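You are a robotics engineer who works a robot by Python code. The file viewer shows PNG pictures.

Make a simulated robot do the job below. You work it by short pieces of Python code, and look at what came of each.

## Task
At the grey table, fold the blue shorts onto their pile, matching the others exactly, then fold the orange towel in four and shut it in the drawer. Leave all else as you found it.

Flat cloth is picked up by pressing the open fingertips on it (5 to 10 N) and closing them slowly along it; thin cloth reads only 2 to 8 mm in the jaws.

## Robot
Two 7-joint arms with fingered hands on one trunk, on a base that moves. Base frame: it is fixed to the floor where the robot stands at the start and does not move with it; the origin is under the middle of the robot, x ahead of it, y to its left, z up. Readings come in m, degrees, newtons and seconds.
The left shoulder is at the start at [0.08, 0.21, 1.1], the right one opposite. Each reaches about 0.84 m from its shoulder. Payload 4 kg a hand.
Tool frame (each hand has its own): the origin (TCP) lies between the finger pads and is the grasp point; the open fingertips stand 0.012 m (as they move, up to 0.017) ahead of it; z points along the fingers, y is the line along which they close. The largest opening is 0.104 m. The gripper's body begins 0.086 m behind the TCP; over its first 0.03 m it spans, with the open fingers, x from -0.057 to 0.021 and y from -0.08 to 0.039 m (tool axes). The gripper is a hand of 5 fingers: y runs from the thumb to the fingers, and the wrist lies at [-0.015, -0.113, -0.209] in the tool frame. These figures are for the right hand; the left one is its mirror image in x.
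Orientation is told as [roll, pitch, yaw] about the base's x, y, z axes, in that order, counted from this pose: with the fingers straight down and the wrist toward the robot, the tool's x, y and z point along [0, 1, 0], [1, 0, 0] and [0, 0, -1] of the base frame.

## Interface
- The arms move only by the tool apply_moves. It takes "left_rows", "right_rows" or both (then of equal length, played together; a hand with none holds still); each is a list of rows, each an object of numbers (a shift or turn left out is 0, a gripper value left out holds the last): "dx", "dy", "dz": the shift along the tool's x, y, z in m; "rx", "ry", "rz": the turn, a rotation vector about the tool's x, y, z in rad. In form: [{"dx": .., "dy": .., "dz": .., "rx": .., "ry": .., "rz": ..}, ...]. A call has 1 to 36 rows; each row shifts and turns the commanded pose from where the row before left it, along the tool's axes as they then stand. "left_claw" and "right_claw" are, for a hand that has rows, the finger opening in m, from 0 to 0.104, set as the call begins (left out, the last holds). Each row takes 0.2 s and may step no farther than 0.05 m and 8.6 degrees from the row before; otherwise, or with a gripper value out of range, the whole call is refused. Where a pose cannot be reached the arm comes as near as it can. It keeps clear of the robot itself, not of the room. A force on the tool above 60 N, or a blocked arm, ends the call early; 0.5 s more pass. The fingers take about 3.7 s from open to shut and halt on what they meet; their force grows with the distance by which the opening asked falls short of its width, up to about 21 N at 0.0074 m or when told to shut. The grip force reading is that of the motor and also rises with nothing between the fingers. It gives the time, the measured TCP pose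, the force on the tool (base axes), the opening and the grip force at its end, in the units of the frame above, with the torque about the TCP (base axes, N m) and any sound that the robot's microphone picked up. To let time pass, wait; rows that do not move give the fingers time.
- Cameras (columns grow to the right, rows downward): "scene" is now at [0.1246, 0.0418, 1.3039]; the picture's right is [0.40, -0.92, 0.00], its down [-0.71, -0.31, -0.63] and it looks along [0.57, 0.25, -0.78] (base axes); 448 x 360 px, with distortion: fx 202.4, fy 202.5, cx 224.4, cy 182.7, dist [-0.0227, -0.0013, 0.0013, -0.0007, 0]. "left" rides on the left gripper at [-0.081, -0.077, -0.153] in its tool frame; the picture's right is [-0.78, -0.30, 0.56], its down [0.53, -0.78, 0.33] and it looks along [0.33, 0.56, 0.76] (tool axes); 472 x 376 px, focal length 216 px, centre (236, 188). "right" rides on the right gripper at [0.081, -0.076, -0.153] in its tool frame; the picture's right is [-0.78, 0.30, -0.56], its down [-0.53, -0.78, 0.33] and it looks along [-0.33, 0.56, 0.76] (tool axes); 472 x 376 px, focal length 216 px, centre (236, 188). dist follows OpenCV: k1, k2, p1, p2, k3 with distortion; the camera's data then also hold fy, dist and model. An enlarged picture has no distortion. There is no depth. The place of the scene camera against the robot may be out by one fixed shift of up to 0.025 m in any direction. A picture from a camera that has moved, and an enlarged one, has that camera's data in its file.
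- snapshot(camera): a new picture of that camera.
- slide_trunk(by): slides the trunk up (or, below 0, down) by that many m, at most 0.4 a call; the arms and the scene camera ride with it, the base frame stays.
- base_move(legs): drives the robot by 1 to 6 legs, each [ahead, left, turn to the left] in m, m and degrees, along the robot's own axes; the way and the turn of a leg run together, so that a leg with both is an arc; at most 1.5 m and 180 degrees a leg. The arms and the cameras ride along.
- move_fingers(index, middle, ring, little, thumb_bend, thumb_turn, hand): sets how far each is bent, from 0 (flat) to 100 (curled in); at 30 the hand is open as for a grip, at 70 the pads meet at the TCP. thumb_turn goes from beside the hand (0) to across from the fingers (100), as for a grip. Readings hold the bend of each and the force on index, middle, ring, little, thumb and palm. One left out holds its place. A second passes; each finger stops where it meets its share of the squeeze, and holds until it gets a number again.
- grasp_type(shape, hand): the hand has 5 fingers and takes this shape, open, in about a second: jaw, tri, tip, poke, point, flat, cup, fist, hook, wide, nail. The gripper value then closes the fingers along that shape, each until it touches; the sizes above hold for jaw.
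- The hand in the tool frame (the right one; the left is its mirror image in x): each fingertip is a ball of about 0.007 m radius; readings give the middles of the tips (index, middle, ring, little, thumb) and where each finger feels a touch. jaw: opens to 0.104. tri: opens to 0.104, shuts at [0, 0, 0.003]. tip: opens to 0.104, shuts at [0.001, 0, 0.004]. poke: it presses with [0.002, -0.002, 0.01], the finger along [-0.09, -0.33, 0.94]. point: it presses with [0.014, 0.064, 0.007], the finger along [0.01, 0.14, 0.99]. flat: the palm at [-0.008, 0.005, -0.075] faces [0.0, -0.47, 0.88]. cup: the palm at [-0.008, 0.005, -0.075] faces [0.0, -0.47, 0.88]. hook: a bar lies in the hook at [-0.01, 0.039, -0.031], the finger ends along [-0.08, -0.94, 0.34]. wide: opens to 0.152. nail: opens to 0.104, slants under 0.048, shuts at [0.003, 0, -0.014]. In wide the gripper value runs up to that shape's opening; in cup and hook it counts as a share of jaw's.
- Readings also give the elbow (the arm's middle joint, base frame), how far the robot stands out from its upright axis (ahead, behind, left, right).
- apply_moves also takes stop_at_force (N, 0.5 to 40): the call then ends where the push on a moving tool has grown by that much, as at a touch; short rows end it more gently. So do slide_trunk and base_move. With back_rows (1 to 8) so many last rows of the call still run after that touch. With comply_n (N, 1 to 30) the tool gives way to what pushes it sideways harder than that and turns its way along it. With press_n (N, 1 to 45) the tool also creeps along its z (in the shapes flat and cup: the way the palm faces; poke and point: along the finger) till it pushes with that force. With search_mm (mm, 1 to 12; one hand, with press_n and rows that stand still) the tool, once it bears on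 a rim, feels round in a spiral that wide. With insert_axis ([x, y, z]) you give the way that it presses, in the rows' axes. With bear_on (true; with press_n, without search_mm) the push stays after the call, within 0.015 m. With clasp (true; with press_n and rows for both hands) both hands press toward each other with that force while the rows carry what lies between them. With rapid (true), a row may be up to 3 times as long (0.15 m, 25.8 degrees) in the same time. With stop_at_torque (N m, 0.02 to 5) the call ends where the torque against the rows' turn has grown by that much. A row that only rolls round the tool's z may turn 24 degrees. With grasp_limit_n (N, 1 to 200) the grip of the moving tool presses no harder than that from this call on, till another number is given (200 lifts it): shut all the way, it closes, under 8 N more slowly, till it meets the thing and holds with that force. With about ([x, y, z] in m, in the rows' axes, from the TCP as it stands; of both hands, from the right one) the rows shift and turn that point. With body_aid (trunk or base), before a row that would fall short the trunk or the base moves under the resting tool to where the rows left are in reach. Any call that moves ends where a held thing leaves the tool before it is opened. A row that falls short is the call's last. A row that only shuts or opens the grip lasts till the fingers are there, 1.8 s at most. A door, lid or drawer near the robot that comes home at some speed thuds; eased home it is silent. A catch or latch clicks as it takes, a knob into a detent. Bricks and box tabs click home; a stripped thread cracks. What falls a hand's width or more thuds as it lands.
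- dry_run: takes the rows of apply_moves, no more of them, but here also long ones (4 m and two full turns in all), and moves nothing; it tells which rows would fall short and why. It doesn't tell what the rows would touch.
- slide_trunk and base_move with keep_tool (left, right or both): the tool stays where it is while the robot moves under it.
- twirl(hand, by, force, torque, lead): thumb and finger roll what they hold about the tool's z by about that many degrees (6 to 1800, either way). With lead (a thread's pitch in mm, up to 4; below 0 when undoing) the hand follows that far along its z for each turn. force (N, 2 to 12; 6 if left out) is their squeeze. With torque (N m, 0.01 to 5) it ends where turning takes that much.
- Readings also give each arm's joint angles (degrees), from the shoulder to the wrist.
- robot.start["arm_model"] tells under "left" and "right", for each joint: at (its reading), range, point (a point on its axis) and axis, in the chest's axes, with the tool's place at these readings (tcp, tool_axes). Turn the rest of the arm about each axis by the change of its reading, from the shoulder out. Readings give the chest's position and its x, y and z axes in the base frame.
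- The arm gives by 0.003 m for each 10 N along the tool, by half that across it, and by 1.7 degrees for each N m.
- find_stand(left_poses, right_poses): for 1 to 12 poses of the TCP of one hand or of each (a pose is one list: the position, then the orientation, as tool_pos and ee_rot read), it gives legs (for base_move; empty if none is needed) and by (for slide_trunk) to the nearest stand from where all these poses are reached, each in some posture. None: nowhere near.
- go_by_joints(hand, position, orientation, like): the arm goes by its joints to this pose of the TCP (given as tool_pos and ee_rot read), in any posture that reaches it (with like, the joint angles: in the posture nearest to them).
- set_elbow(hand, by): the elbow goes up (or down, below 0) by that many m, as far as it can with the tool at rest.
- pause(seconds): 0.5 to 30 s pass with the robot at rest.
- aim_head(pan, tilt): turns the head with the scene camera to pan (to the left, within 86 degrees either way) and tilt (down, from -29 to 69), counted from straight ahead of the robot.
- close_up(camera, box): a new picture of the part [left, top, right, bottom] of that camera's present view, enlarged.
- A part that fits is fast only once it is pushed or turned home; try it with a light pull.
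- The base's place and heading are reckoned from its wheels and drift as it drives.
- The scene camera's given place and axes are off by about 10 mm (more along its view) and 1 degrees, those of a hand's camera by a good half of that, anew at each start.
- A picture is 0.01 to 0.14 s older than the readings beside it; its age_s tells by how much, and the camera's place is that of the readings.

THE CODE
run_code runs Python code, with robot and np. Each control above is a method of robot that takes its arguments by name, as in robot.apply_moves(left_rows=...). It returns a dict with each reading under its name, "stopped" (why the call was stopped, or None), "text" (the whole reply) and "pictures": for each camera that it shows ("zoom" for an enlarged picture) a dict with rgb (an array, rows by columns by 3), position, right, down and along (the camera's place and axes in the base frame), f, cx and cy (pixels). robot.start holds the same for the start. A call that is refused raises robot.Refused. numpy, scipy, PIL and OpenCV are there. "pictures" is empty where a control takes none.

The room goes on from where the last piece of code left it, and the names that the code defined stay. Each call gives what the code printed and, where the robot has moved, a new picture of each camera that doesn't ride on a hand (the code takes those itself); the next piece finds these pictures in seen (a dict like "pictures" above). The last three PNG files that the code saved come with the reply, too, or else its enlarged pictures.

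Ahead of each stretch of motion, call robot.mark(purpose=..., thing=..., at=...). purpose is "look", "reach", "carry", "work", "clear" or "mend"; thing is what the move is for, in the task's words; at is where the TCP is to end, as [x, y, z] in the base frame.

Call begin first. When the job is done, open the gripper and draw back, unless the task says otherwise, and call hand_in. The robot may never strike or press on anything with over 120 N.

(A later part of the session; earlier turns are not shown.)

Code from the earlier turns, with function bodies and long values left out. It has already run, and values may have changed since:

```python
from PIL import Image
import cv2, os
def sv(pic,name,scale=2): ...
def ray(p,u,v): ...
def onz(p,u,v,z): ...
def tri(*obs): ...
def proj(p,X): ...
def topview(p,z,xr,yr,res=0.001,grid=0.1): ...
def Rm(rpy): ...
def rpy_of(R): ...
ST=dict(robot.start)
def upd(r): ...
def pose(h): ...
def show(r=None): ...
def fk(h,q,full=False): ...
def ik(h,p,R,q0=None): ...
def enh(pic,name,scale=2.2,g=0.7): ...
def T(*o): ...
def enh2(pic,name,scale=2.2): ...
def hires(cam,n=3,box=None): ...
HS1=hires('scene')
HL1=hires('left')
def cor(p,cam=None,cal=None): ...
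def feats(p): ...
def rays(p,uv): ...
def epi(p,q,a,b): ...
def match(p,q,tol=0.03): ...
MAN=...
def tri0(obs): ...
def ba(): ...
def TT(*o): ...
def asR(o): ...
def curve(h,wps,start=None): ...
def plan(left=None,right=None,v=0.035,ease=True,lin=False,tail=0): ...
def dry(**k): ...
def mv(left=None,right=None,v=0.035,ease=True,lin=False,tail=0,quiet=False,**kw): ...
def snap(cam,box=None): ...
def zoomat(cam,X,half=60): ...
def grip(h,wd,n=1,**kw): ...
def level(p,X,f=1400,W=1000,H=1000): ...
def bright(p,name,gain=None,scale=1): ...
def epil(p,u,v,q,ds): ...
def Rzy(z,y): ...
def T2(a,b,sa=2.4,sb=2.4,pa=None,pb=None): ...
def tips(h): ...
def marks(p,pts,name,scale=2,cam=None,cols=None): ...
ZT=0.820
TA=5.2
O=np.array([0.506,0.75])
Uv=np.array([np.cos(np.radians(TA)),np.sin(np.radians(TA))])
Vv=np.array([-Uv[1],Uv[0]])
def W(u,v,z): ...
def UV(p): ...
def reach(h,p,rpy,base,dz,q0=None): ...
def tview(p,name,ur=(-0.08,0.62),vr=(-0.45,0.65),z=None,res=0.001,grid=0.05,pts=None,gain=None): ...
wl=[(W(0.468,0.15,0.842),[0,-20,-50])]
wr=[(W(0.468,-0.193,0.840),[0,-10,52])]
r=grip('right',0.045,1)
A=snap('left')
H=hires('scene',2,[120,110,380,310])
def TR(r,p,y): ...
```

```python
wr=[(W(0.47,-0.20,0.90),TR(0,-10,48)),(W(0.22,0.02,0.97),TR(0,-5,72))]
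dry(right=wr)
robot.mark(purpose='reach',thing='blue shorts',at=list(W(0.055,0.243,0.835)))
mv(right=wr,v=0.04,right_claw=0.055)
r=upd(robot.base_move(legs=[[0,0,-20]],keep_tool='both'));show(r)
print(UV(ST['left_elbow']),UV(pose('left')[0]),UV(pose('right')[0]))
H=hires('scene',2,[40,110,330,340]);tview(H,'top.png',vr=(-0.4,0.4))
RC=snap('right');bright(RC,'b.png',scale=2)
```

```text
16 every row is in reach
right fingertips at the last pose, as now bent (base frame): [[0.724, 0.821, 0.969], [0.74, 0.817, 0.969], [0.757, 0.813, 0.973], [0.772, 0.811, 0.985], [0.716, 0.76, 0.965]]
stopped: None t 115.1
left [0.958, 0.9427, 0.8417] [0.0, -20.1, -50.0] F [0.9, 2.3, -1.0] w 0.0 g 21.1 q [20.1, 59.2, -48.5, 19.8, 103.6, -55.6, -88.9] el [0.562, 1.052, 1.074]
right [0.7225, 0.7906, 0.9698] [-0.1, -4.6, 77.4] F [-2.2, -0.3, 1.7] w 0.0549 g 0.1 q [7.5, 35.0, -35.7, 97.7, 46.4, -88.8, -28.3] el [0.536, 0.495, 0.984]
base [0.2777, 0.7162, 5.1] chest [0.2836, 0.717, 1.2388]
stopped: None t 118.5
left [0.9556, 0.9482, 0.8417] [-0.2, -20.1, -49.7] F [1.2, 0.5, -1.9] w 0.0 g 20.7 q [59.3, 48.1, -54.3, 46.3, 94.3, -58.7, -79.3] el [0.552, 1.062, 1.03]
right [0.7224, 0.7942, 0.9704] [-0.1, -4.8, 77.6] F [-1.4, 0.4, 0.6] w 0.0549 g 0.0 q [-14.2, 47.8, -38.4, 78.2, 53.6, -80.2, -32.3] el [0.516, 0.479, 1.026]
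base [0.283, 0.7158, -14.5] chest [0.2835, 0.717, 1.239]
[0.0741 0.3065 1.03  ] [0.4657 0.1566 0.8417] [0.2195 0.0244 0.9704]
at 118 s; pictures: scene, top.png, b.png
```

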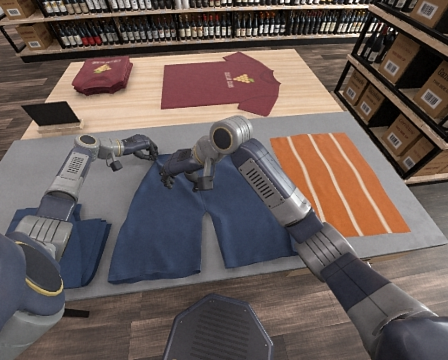

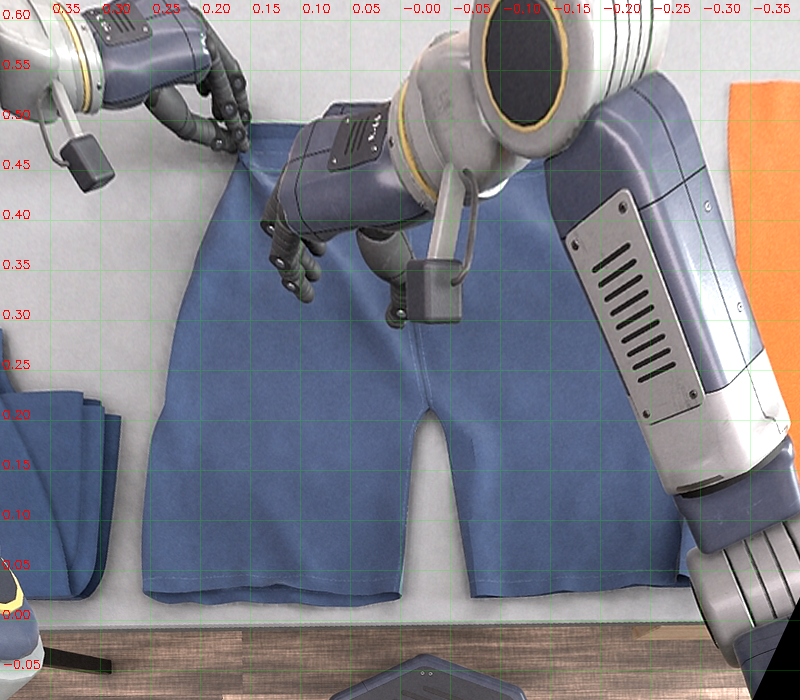

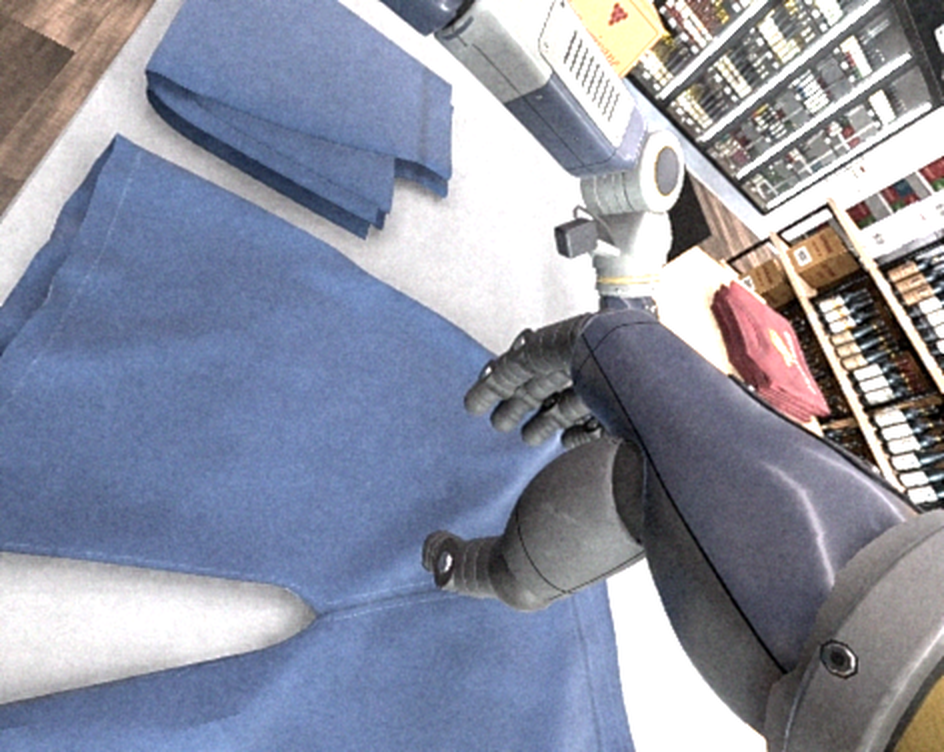

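```python
print(UV(onz(cor(RC),118/2,133/2,0.826)),UV(onz(cor(RC),316/2,615/2,0.826)))
wr=[(W(0.075,0.21,0.90),TR(0,0,85)),(W(0.047,0.243,0.852),TR(0,0,86))]
dry(right=wr)
mv(right=wr,v=0.035,right_claw=0.05)
print([UV(t) for t in tips('right')])
RB=snap('right',[130,130,330,330]);t=tips('right')[[0,1,4]];t[:,2]=0.826
marks(RB,np.vstack([t,W(0.028,0.257,0.826)]),'a.png')
```

```text
[0.0163 0.2721 0.826 ] [ 0.2082 -0.0265  0.826 ]
11 every row is in reach
right fingertips at the last pose, as now bent (base frame): [[0.524, 1.031, 0.848], [0.541, 1.031, 0.848], [0.558, 1.031, 0.852], [0.573, 1.034, 0.864], [0.532, 0.961, 0.849]]
stopped: None t 121.1
left [0.9556, 0.9482, 0.8416] [-0.2, -20.1, -49.7] F [1.3, 0.5, -1.9] w 0.0 g 21.5 q [59.1, 48.1, -54.4, 46.2, 94.2, -58.6, -79.2] el [0.552, 1.062, 1.03]
right [0.5306, 0.9967, 0.8515] [0.0, 0.1, 91.1] F [-0.4, 0.0, 2.3] w 0.0497 g 0.1 q [-48.3, 44.7, -48.0, 62.9, 42.4, -60.0, -18.1] el [0.48, 0.592, 1.016]
base [0.283, 0.7158, -14.5] chest [0.2831, 0.7179, 1.239]
[array([0.0434, 0.2753, 0.8474]), array([0.0598, 0.2744, 0.8481]), array([0.0769, 0.2749, 0.8519]), array([0.092 , 0.2755, 0.8635]), array([0.0443, 0.2103, 0.8489])]
at 121 s; pictures: scene, a.png
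```

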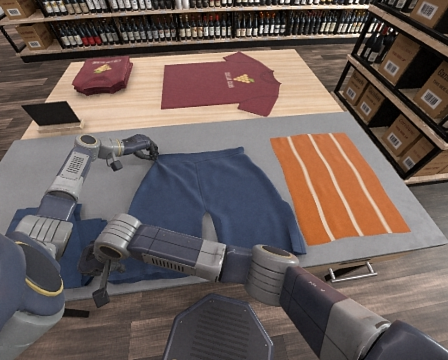

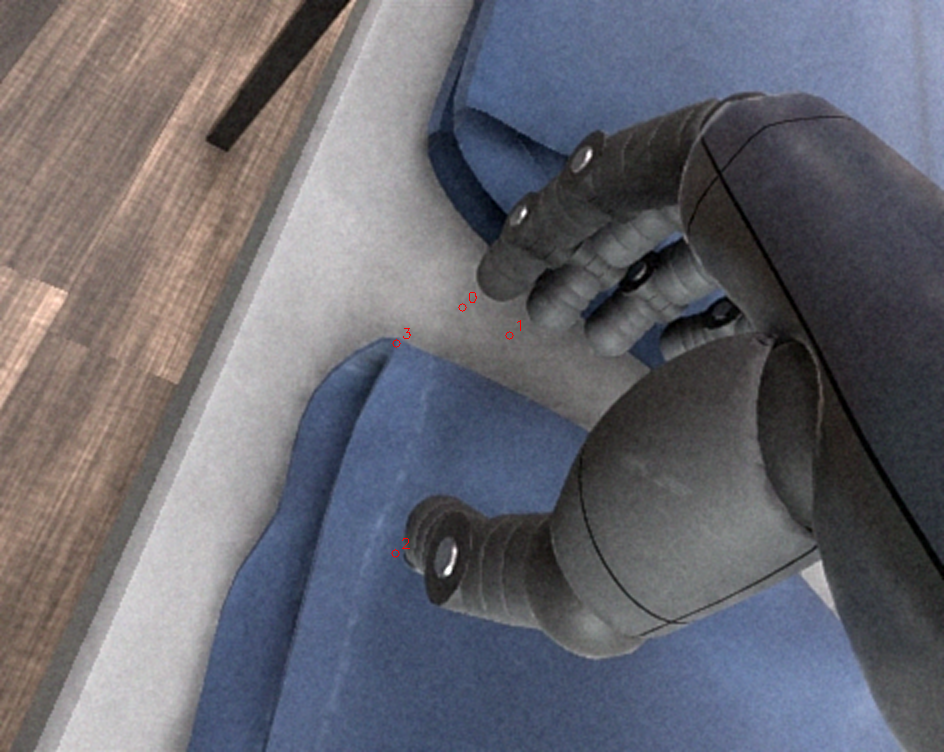

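```python
r=mv(right=[(W(0.046,0.243,0.835),TR(0,0,86))],v=0.012,stop_at_force=6,quiet=True)
r=upd(robot.apply_moves(right_rows=[{'dx':0.}]*4,press_n=7));show(r);print(ST['right_finger forces'])
r=grip('right',0.0,6,press_n=7);show(r);print(ST['right_finger forces'],ST['right_bend'])
RB=snap('right',[130,130,330,330]);bright(RB,'a.png',scale=2)
```

```text
stopped: None t 123.7
left [0.9555, 0.9481, 0.8417] [-0.2, -20.1, -49.7] F [1.3, 0.5, -1.8] w 0.0 g 21.2 q [59.1, 48.1, -54.3, 46.1, 94.3, -58.7, -79.3] el [0.552, 1.062, 1.03]
right [0.5301, 0.9966, 0.8341] [-0.1, 0.1, 91.1] F [-1.8, 0.5, 6.2] w 0.0504 g 0.0 q [-48.8, 43.7, -48.1, 60.7, 42.3, -57.4, -19.5] el [0.476, 0.592, 1.013]
base [0.283, 0.7158, -14.5] chest [0.2827, 0.7174, 1.2391]
[0.1, 0.5, 0.0, 0.1, 0.1, 0.2]
stopped: None t 127.3
left [0.9555, 0.948, 0.8418] [-0.2, -20.1, -49.7] F [1.4, 0.6, -1.8] w 0.0 g 20.6 q [59.1, 48.2, -54.3, 46.1, 94.3, -58.7, -79.3] el [0.552, 1.062, 1.03]
right [0.53, 0.9966, 0.8337] [-0.1, 0.0, 91.1] F [-1.2, -0.6, 7.3] w 0.0 g 21.2 q [-48.8, 43.6, -48.1, 60.6, 42.3, -57.3, -19.5] el [0.476, 0.592, 1.013]
base [0.283, 0.7158, -14.5] chest [0.2827, 0.7171, 1.239]
[0.0, 0.0, 0.0, 0.0, 0.0, 0.1] [71.0, 72.0, 71.0, 72.0, 62.0, 100.0]
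at 127 s; pictures: scene, a.png
```

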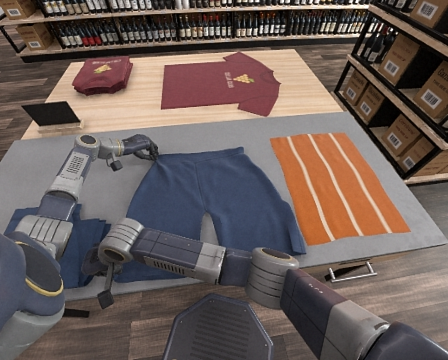

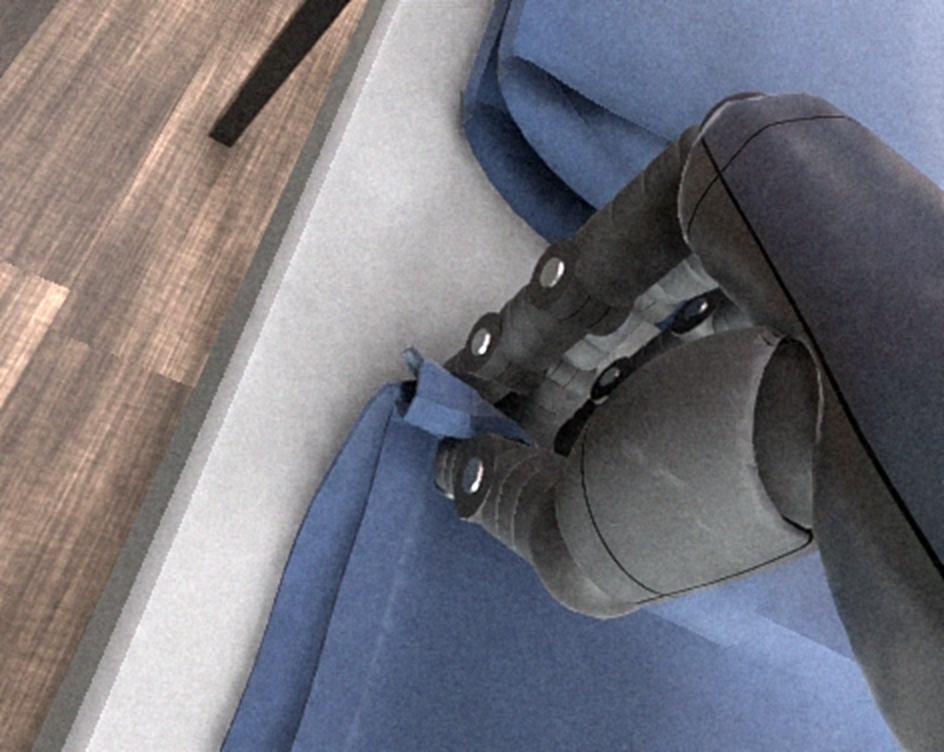

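```python
def arc(a,b,hk,ths,oris,e=1.5):
    a=np.array(a,float);b=np.array(b,float);c=(a+b)/2;r=np.linalg.norm((b-a)[:2])/2;out=[]
    for th,o in zip(ths,oris):
        cs,sn=np.cos(np.radians(th)),np.sin(np.radians(th));k=(abs(cs)**e+abs(sn)**e)**(-1/e)
        p=c+(a-c)*cs*k;p[2]+=hk*r*sn*k;out.append((p,o))
    return out
ths=[25,55,90,125,152]
aL,bL=pose('left')[0],W(0.477,-0.178,0.848);aR,bR=W(0.046,0.235,0.836),W(0.062,-0.278,0.848)
wl=arc(aL,bL,0.85,ths,[TR(0,-20,-57),TR(0,-20,-60),TR(0,-20,-62),TR(0,-16,-64),TR(0,-12,-65)])
wr=arc(aR,bR,0.88,ths,[TR(0,0,84),TR(0,-5,78),TR(0,-12,72),TR(0,-18,68),TR(0,-22,66)])
for a,b in zip(wl,wr): print(UV(a[0]),UV(b[0]),np.linalg.norm(a[0]-b[0]).round(3))
r=dry(left=wl,right=wr,v=0.028)
```

```text
[0.4666 0.1283 0.8975] [0.0473 0.1918 0.9246] 0.425
[0.4684 0.0753 0.9479] [0.0499 0.1106 1.005 ] 0.424
[ 0.4713 -0.0108  0.9871] [ 0.054  -0.0215  1.0678] 0.425
[ 0.4742 -0.0969  0.9511] [ 0.0581 -0.1536  1.0111] 0.424
[ 0.4759 -0.1452  0.9082] [ 0.0604 -0.2277  0.9433] 0.425
24 every row is in reach
left fingertips at the last pose, as now bent (base frame): [[0.988, 0.642, 0.904], [1.002, 0.645, 0.903], [1.016, 0.661, 0.907], [1.029, 0.669, 0.92], [0.992, 0.653, 0.904]]
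right fingertips at the last pose, as now bent (base frame): [[0.584, 0.529, 0.935], [0.599, 0.525, 0.934], [0.616, 0.519, 0.938], [0.629, 0.511, 0.95], [0.586, 0.514, 0.931]]
at 127 s; pictures: scene
```

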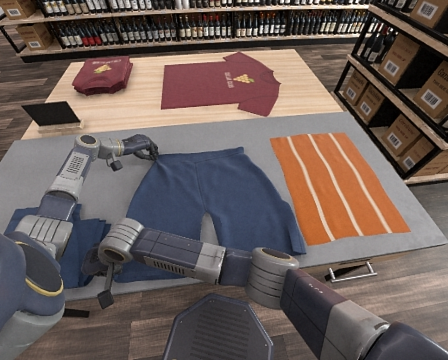

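```python
robot.mark(purpose='work',thing='blue shorts',at=list(bR))
mv(left=wl,right=wr,v=0.028,tail=1)
H=hires('scene',2,[120,110,340,310]);tview(H,'top.png',vr=(-0.4,0.3))
RC=snap('right');bright(RC,'b.png',scale=2);LC=snap('left');bright(LC,'c.png',scale=2)
```

```text
stopped: None t 132.8
left [0.9931, 0.6479, 0.9082] [0.1, -12.1, -59.7] F [1.6, 0.9, -0.9] w 0.0 g 20.9 q [21.1, 62.7, -60.2, 41.4, 82.8, -47.0, -45.0] el [0.668, 0.946, 1.094]
right [0.5891, 0.5276, 0.938] [0.0, -22.1, 71.5] F [-0.1, 1.2, 1.6] w 0.0 g 20.9 q [27.7, 7.2, -12.0, 109.2, 66.9, -112.0, -72.0] el [0.315, 0.477, 0.94]
base [0.283, 0.7158, -14.5] chest [0.2832, 0.7154, 1.2398]
at 133 s; pictures: scene, top.png, b.png, c.png
```

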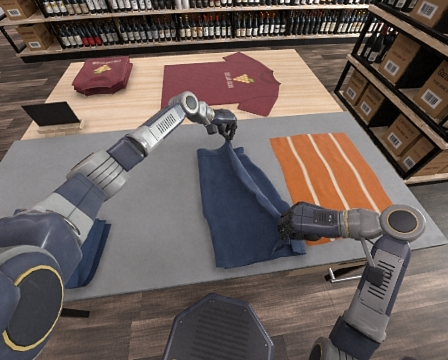

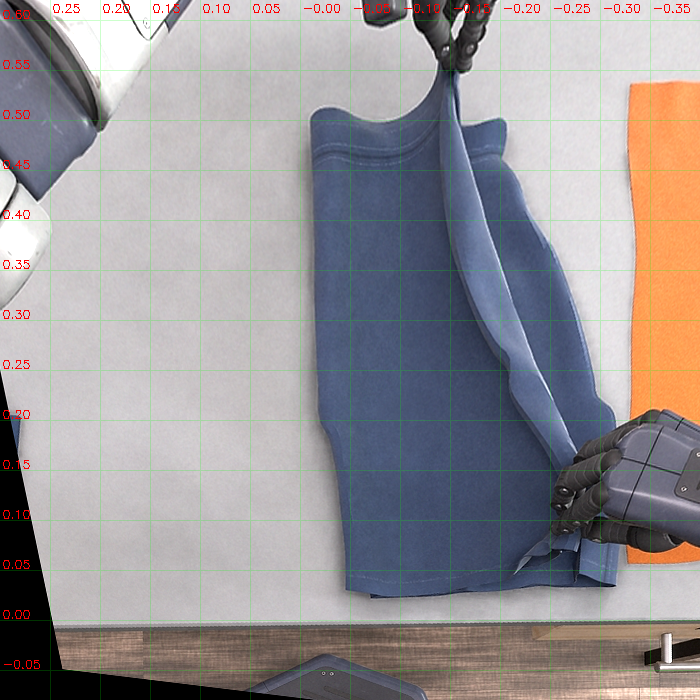

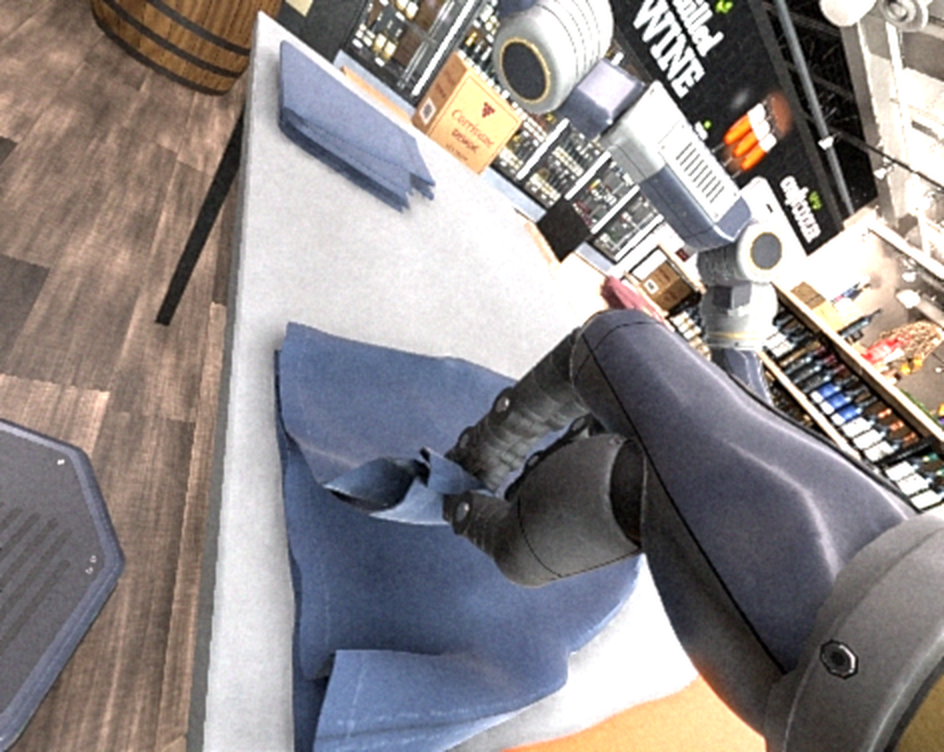

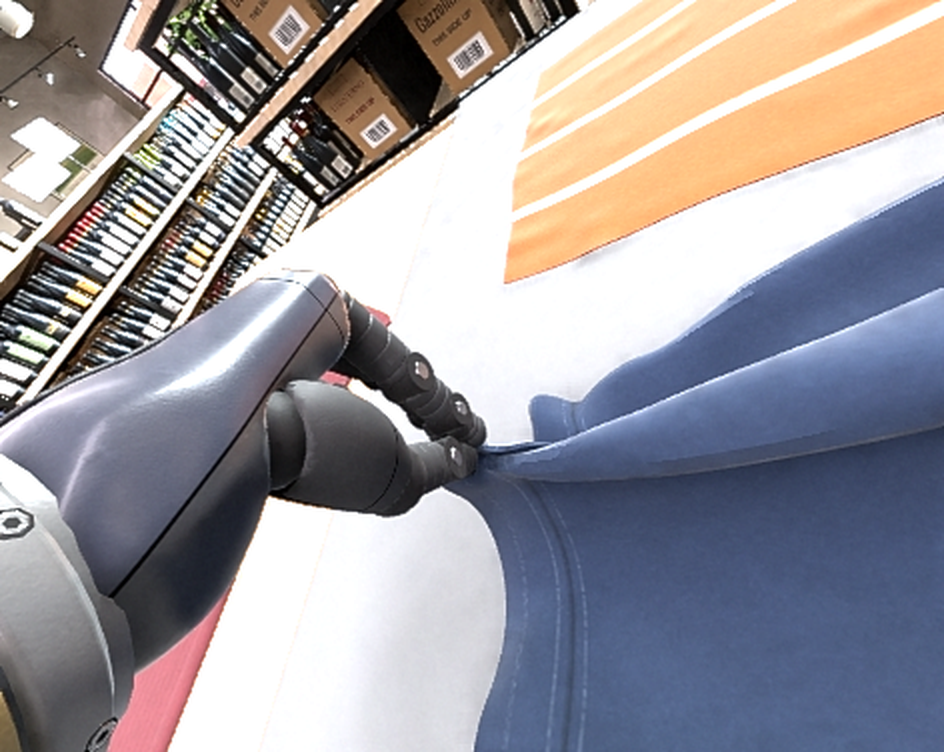

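```python
wl=[(W(0.474,-0.172,0.875),TR(0,-12,-65)),(W(0.473,-0.185,0.850),TR(0,-10,-65))]
wr=[(W(0.055,-0.268,0.89),TR(0,-20,60)),(W(0.052,-0.288,0.853),TR(0,-18,56))]
r=dry(left=wl,right=wr,v=0.02)
mv(left=wl,right=wr,v=0.02,tail=1)
H=hires('scene',2,[160,110,340,300]);tview(H,'top.png',vr=(-0.4,0.1),res=0.0008)
RC=snap('right');bright(RC,'b.png',scale=2);LC=snap('left');bright(LC,'c.png',scale=2)
```

```text
8 every row is in reach
left fingertips at the last pose, as now bent (base frame): [[0.989, 0.603, 0.846], [1.003, 0.606, 0.845], [1.017, 0.622, 0.849], [1.03, 0.63, 0.862], [0.992, 0.614, 0.846]]
right fingertips at the last pose, as now bent (base frame): [[0.579, 0.47, 0.85], [0.593, 0.463, 0.85], [0.609, 0.454, 0.853], [0.621, 0.445, 0.866], [0.578, 0.455, 0.847]]
stopped: None t 134.9
left [0.9932, 0.6083, 0.8502] [0.1, -10.1, -59.8] F [0.8, 0.9, 0.9] w 0.0 g 20.8 q [8.8, 62.2, -56.0, 24.7, 85.9, -41.6, -53.7] el [0.671, 0.89, 1.09]
right [0.5835, 0.4679, 0.8535] [0.1, -18.0, 61.1] F [-0.2, 1.2, 2.5] w 0.0 g 20.8 q [33.6, 1.0, -6.7, 100.3, 56.8, -106.7, -87.7] el [0.293, 0.502, 0.94]
base [0.283, 0.7158, -14.5] chest [0.283, 0.7153, 1.2398]
at 135 s; pictures: scene, top.png, b.png, c.png
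```

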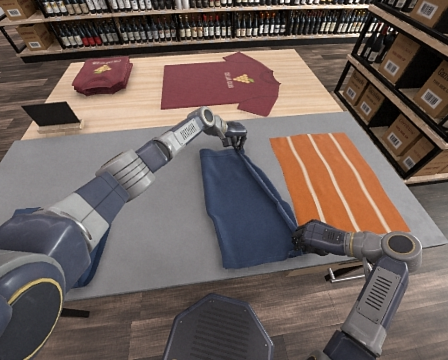

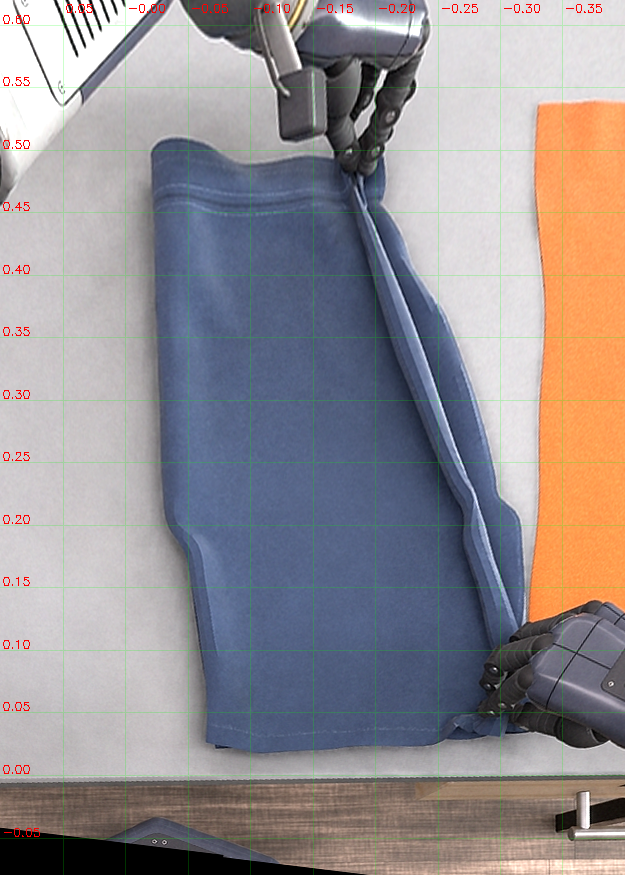

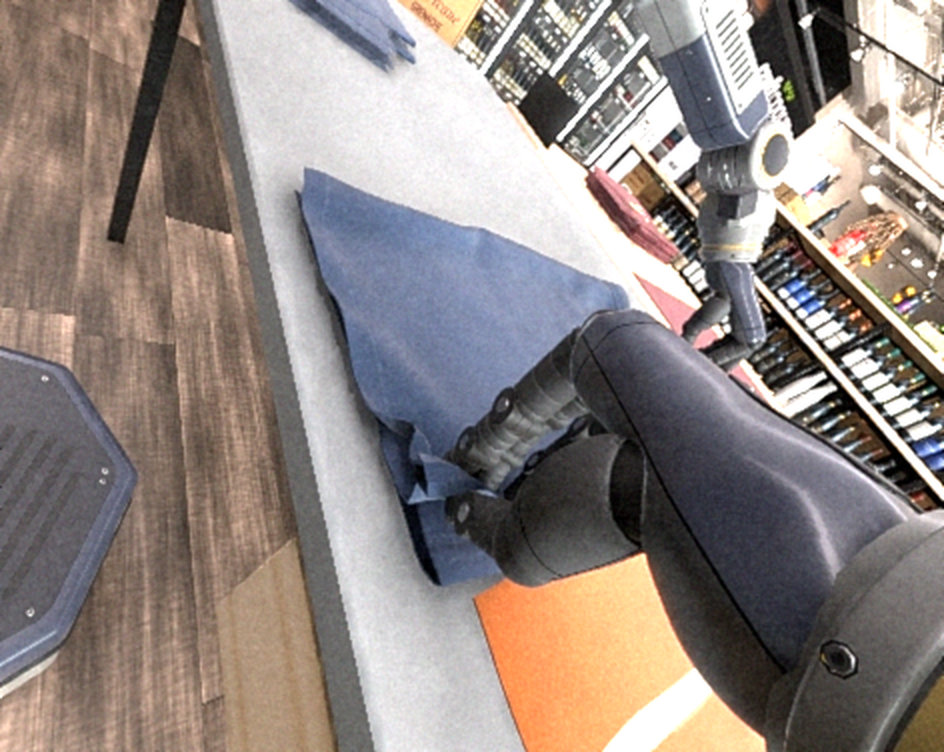

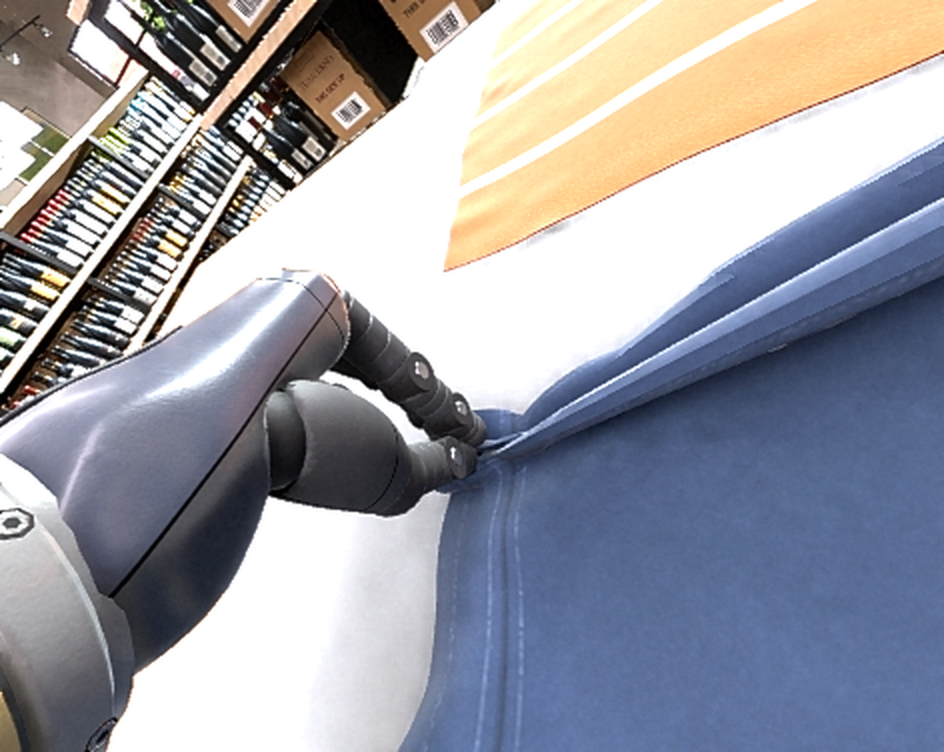

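```python
robot.mark(purpose='clear',thing='blue shorts',at=list(W(0.05,-0.31,0.92)))
r=grip('both',0.05,2);show(r)
H=hires('scene',2,[160,110,340,300]);tview(H,'top.png',vr=(-0.4,0.1),res=0.0008)
RC=snap('right');bright(RC,'b.png',scale=2);LC=snap('left');bright(LC,'c.png',scale=2)
```

```text
stopped: None t 136.7
left [0.9937, 0.6083, 0.8497] [-0.3, -9.8, -59.8] F [1.8, 1.3, 0.7] w 0.0507 g 0.1 q [8.2, 62.7, -55.7, 23.4, 86.3, -42.1, -54.2] el [0.672, 0.887, 1.092]
right [0.5833, 0.4675, 0.8538] [0.0, -17.8, 61.1] F [-1.4, 0.0, 2.2] w 0.0507 g 0.0 q [33.6, 1.0, -6.7, 100.5, 56.6, -106.7, -87.6] el [0.293, 0.502, 0.94]
base [0.283, 0.7158, -14.5] chest [0.2831, 0.715, 1.2398]
at 137 s; pictures: scene, top.png, b.png, c.png
```

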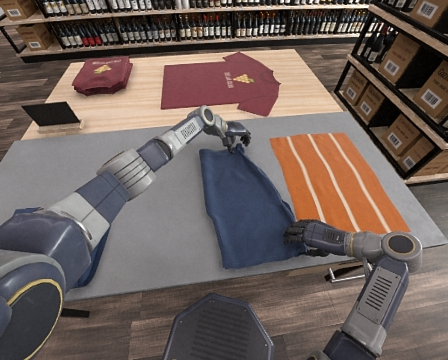

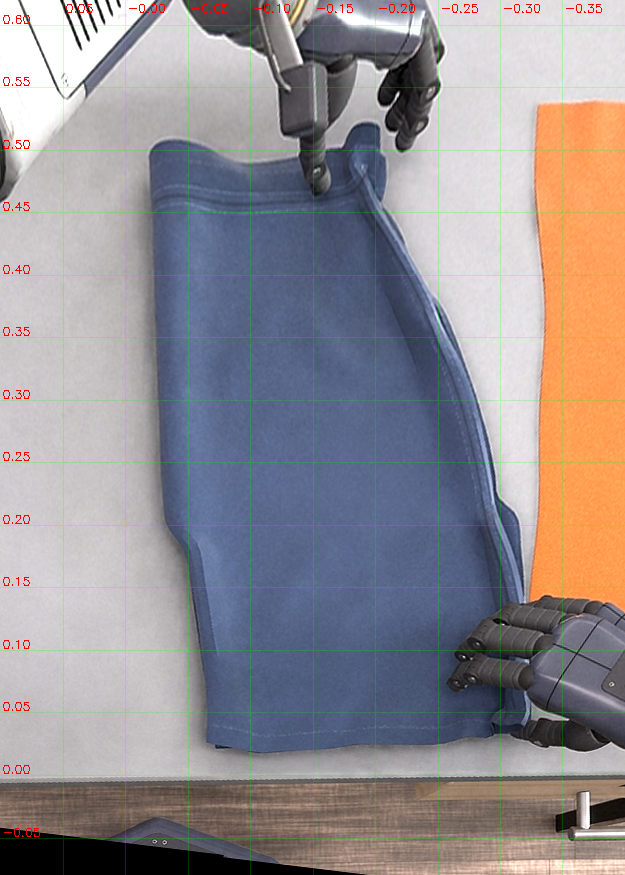

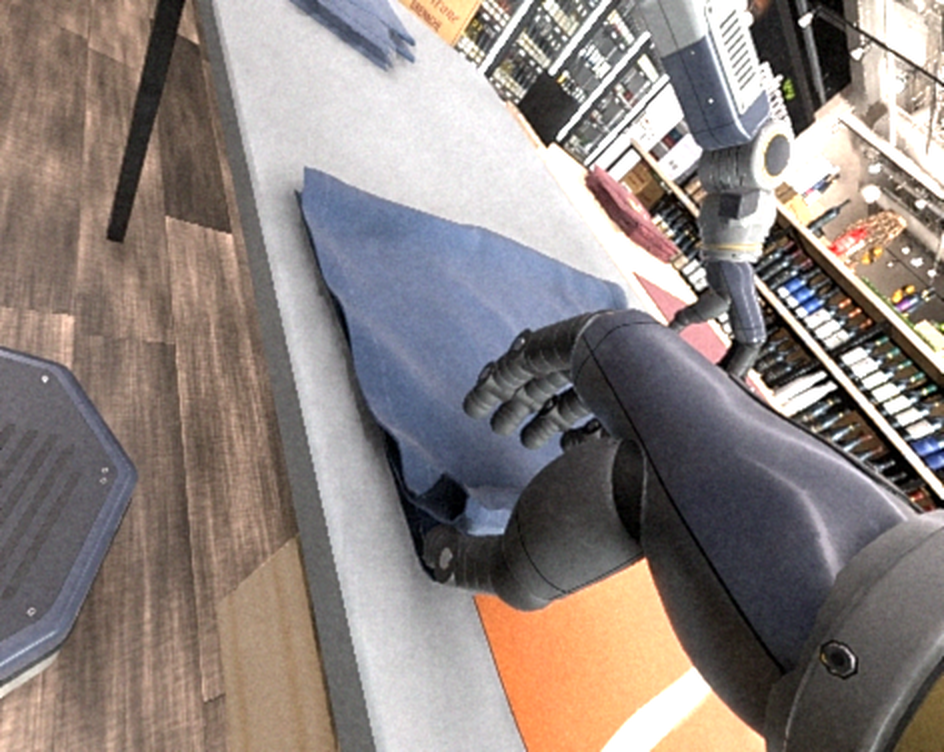

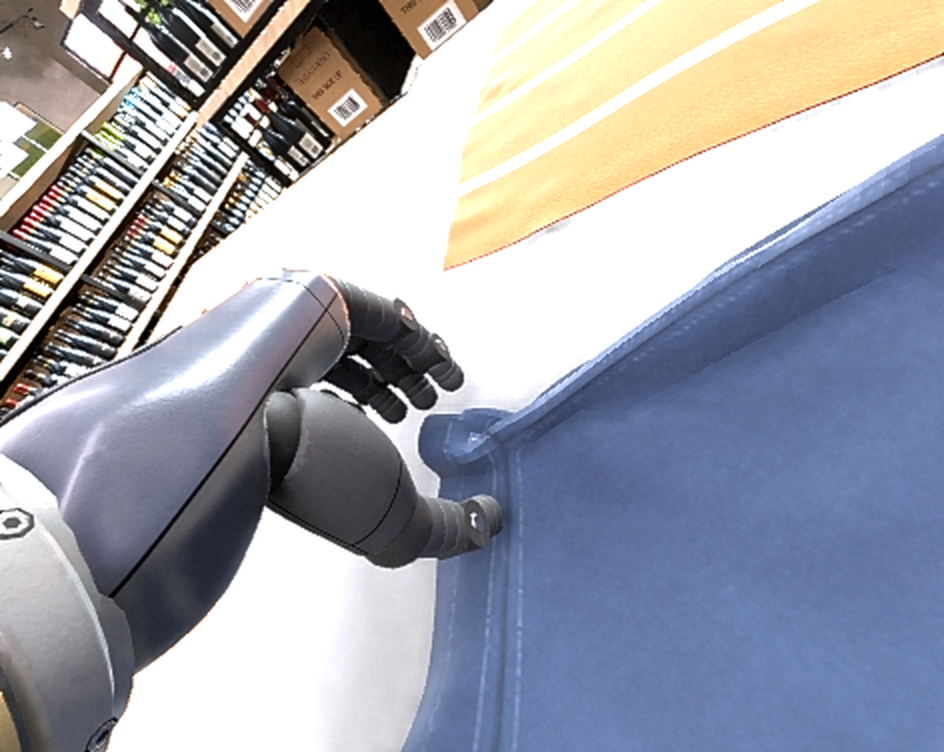

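```python
wl=[(W(0.475,-0.19,0.90),TR(0,-10,-63)),(W(0.36,-0.02,0.98),TR(0,-10,-30))]
wr=[(W(0.05,-0.305,0.91),TR(0,-18,54)),(W(0.16,-0.34,0.97),TR(0,-15,30))]
r=dry(left=wl,right=wr,v=0.03)
mv(left=wl,right=wr,v=0.03,tail=1,left_claw=0.06,right_claw=0.06)
H12=hires('scene',2,[160,110,340,300]);tview(H12,'top.png',vr=(-0.4,0.1),res=0.0008,z=0.83)
RC=snap('right');bright(RC,'b.png',scale=2);LC=snap('left');bright(LC,'c.png',scale=2)
for n,o in dict(waistR=((HS1,497,524),(HL1,703,487)),waistRlow=((HS1,510,529),(HL1,720,484)),nearR=((HS1,491,685),(HL1,955,706)),nearL=((HS1,307,649),(HL1,632,872))).items():
    x=TT(*o);print(n,UV(x[0]),x[1])
for i in(13,14,15): print(UV(TT(*MAN[i])[0]))
print('waistL',[UV(onz(cor(HL1),555,596,z)) for z in(0.85,0.86)])
```

```text
12 every row is in reach
left fingertips at the last pose, as now bent (base frame): [[0.893, 0.743, 0.982], [0.9, 0.759, 0.982], [0.907, 0.774, 0.986], [0.913, 0.788, 0.998], [0.836, 0.776, 0.971]]
right fingertips at the last pose, as now bent (base frame): [[0.72, 0.449, 0.974], [0.73, 0.436, 0.974], [0.739, 0.421, 0.978], [0.745, 0.409, 0.99], [0.672, 0.408, 0.958]]
stopped: None t 140.3
left [0.8662, 0.7624, 0.9794] [0.3, -10.0, -25.1] F [1.2, 0.8, -0.3] w 0.0603 g 0.0 q [56.2, 57.1, -79.3, 103.8, 35.6, -65.2, 31.2] el [0.583, 1.08, 1.073]
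right [0.6971, 0.4259, 0.9696] [0.0, -15.2, 35.4] F [-0.3, 0.4, 2.2] w 0.0588 g 0.1 q [28.0, 20.6, -11.1, 105.6, 50.6, -94.8, -47.5] el [0.366, 0.431, 0.951]
base [0.283, 0.7158, -14.5] chest [0.2828, 0.7156, 1.2389]
waistR [0.2762 0.3984 0.8649] [0.0012, 0.0012]
waistRlow [0.2987 0.3945 0.8244] [0.0003, 0.0003]
nearR [0.0246 0.3127 0.8584] [0.0016, 0.0016]
nearL [0.0219 0.5757 0.865 ] [0.0006, 0.0006]
[0.2186 0.3022 0.8505]
[0.2038 0.2837 0.8535]
[0.2062 0.2771 0.8306]
waistL [array([0.2885, 0.5931, 0.85  ]), array([0.2804, 0.5853, 0.86  ])]
at 140 s; pictures: scene, top.png, b.png, c.png
```

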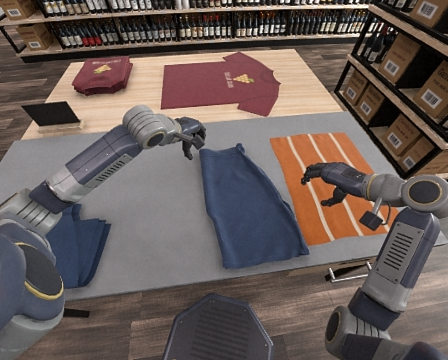

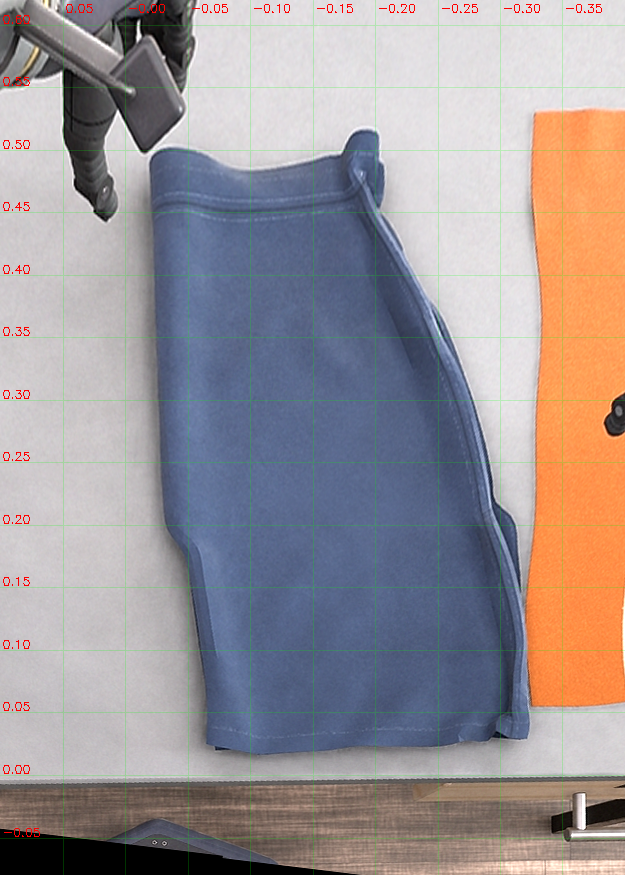

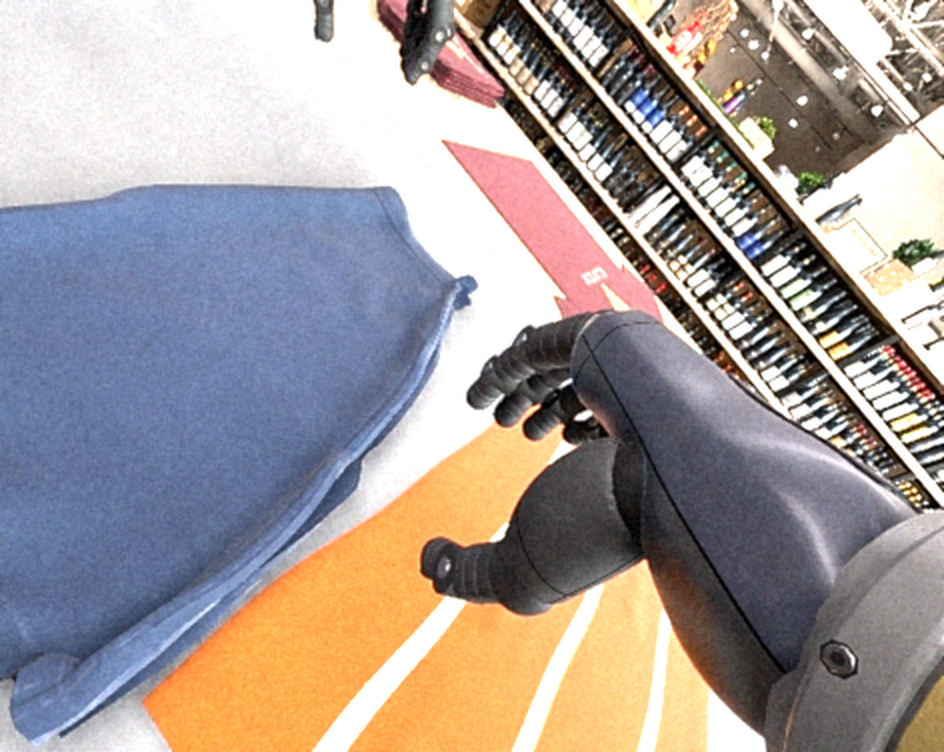

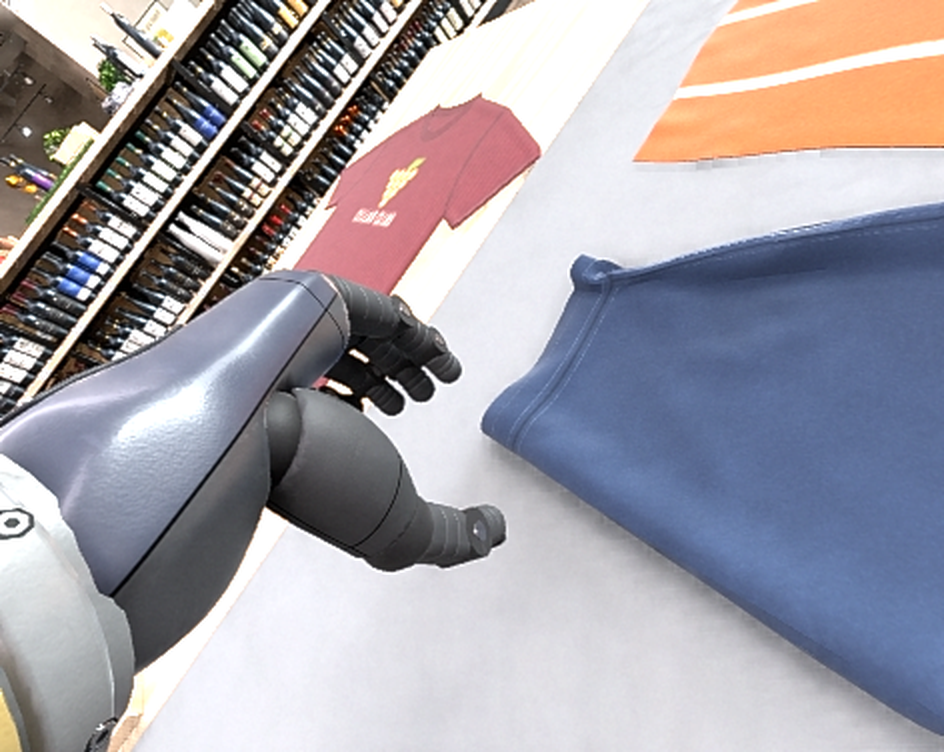

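```python
LA=snap('left',[270,80,472,190]);bright(LA,'a.png',scale=2.4)
RA=snap('right',[0,120,260,376]);bright(RA,'b.png',scale=2.4)
SA=snap('scene',[215,135,315,265]);bright(SA,'c.png',scale=2.4)
```

```text
at 140 s; pictures: a.png, b.png, c.png
```

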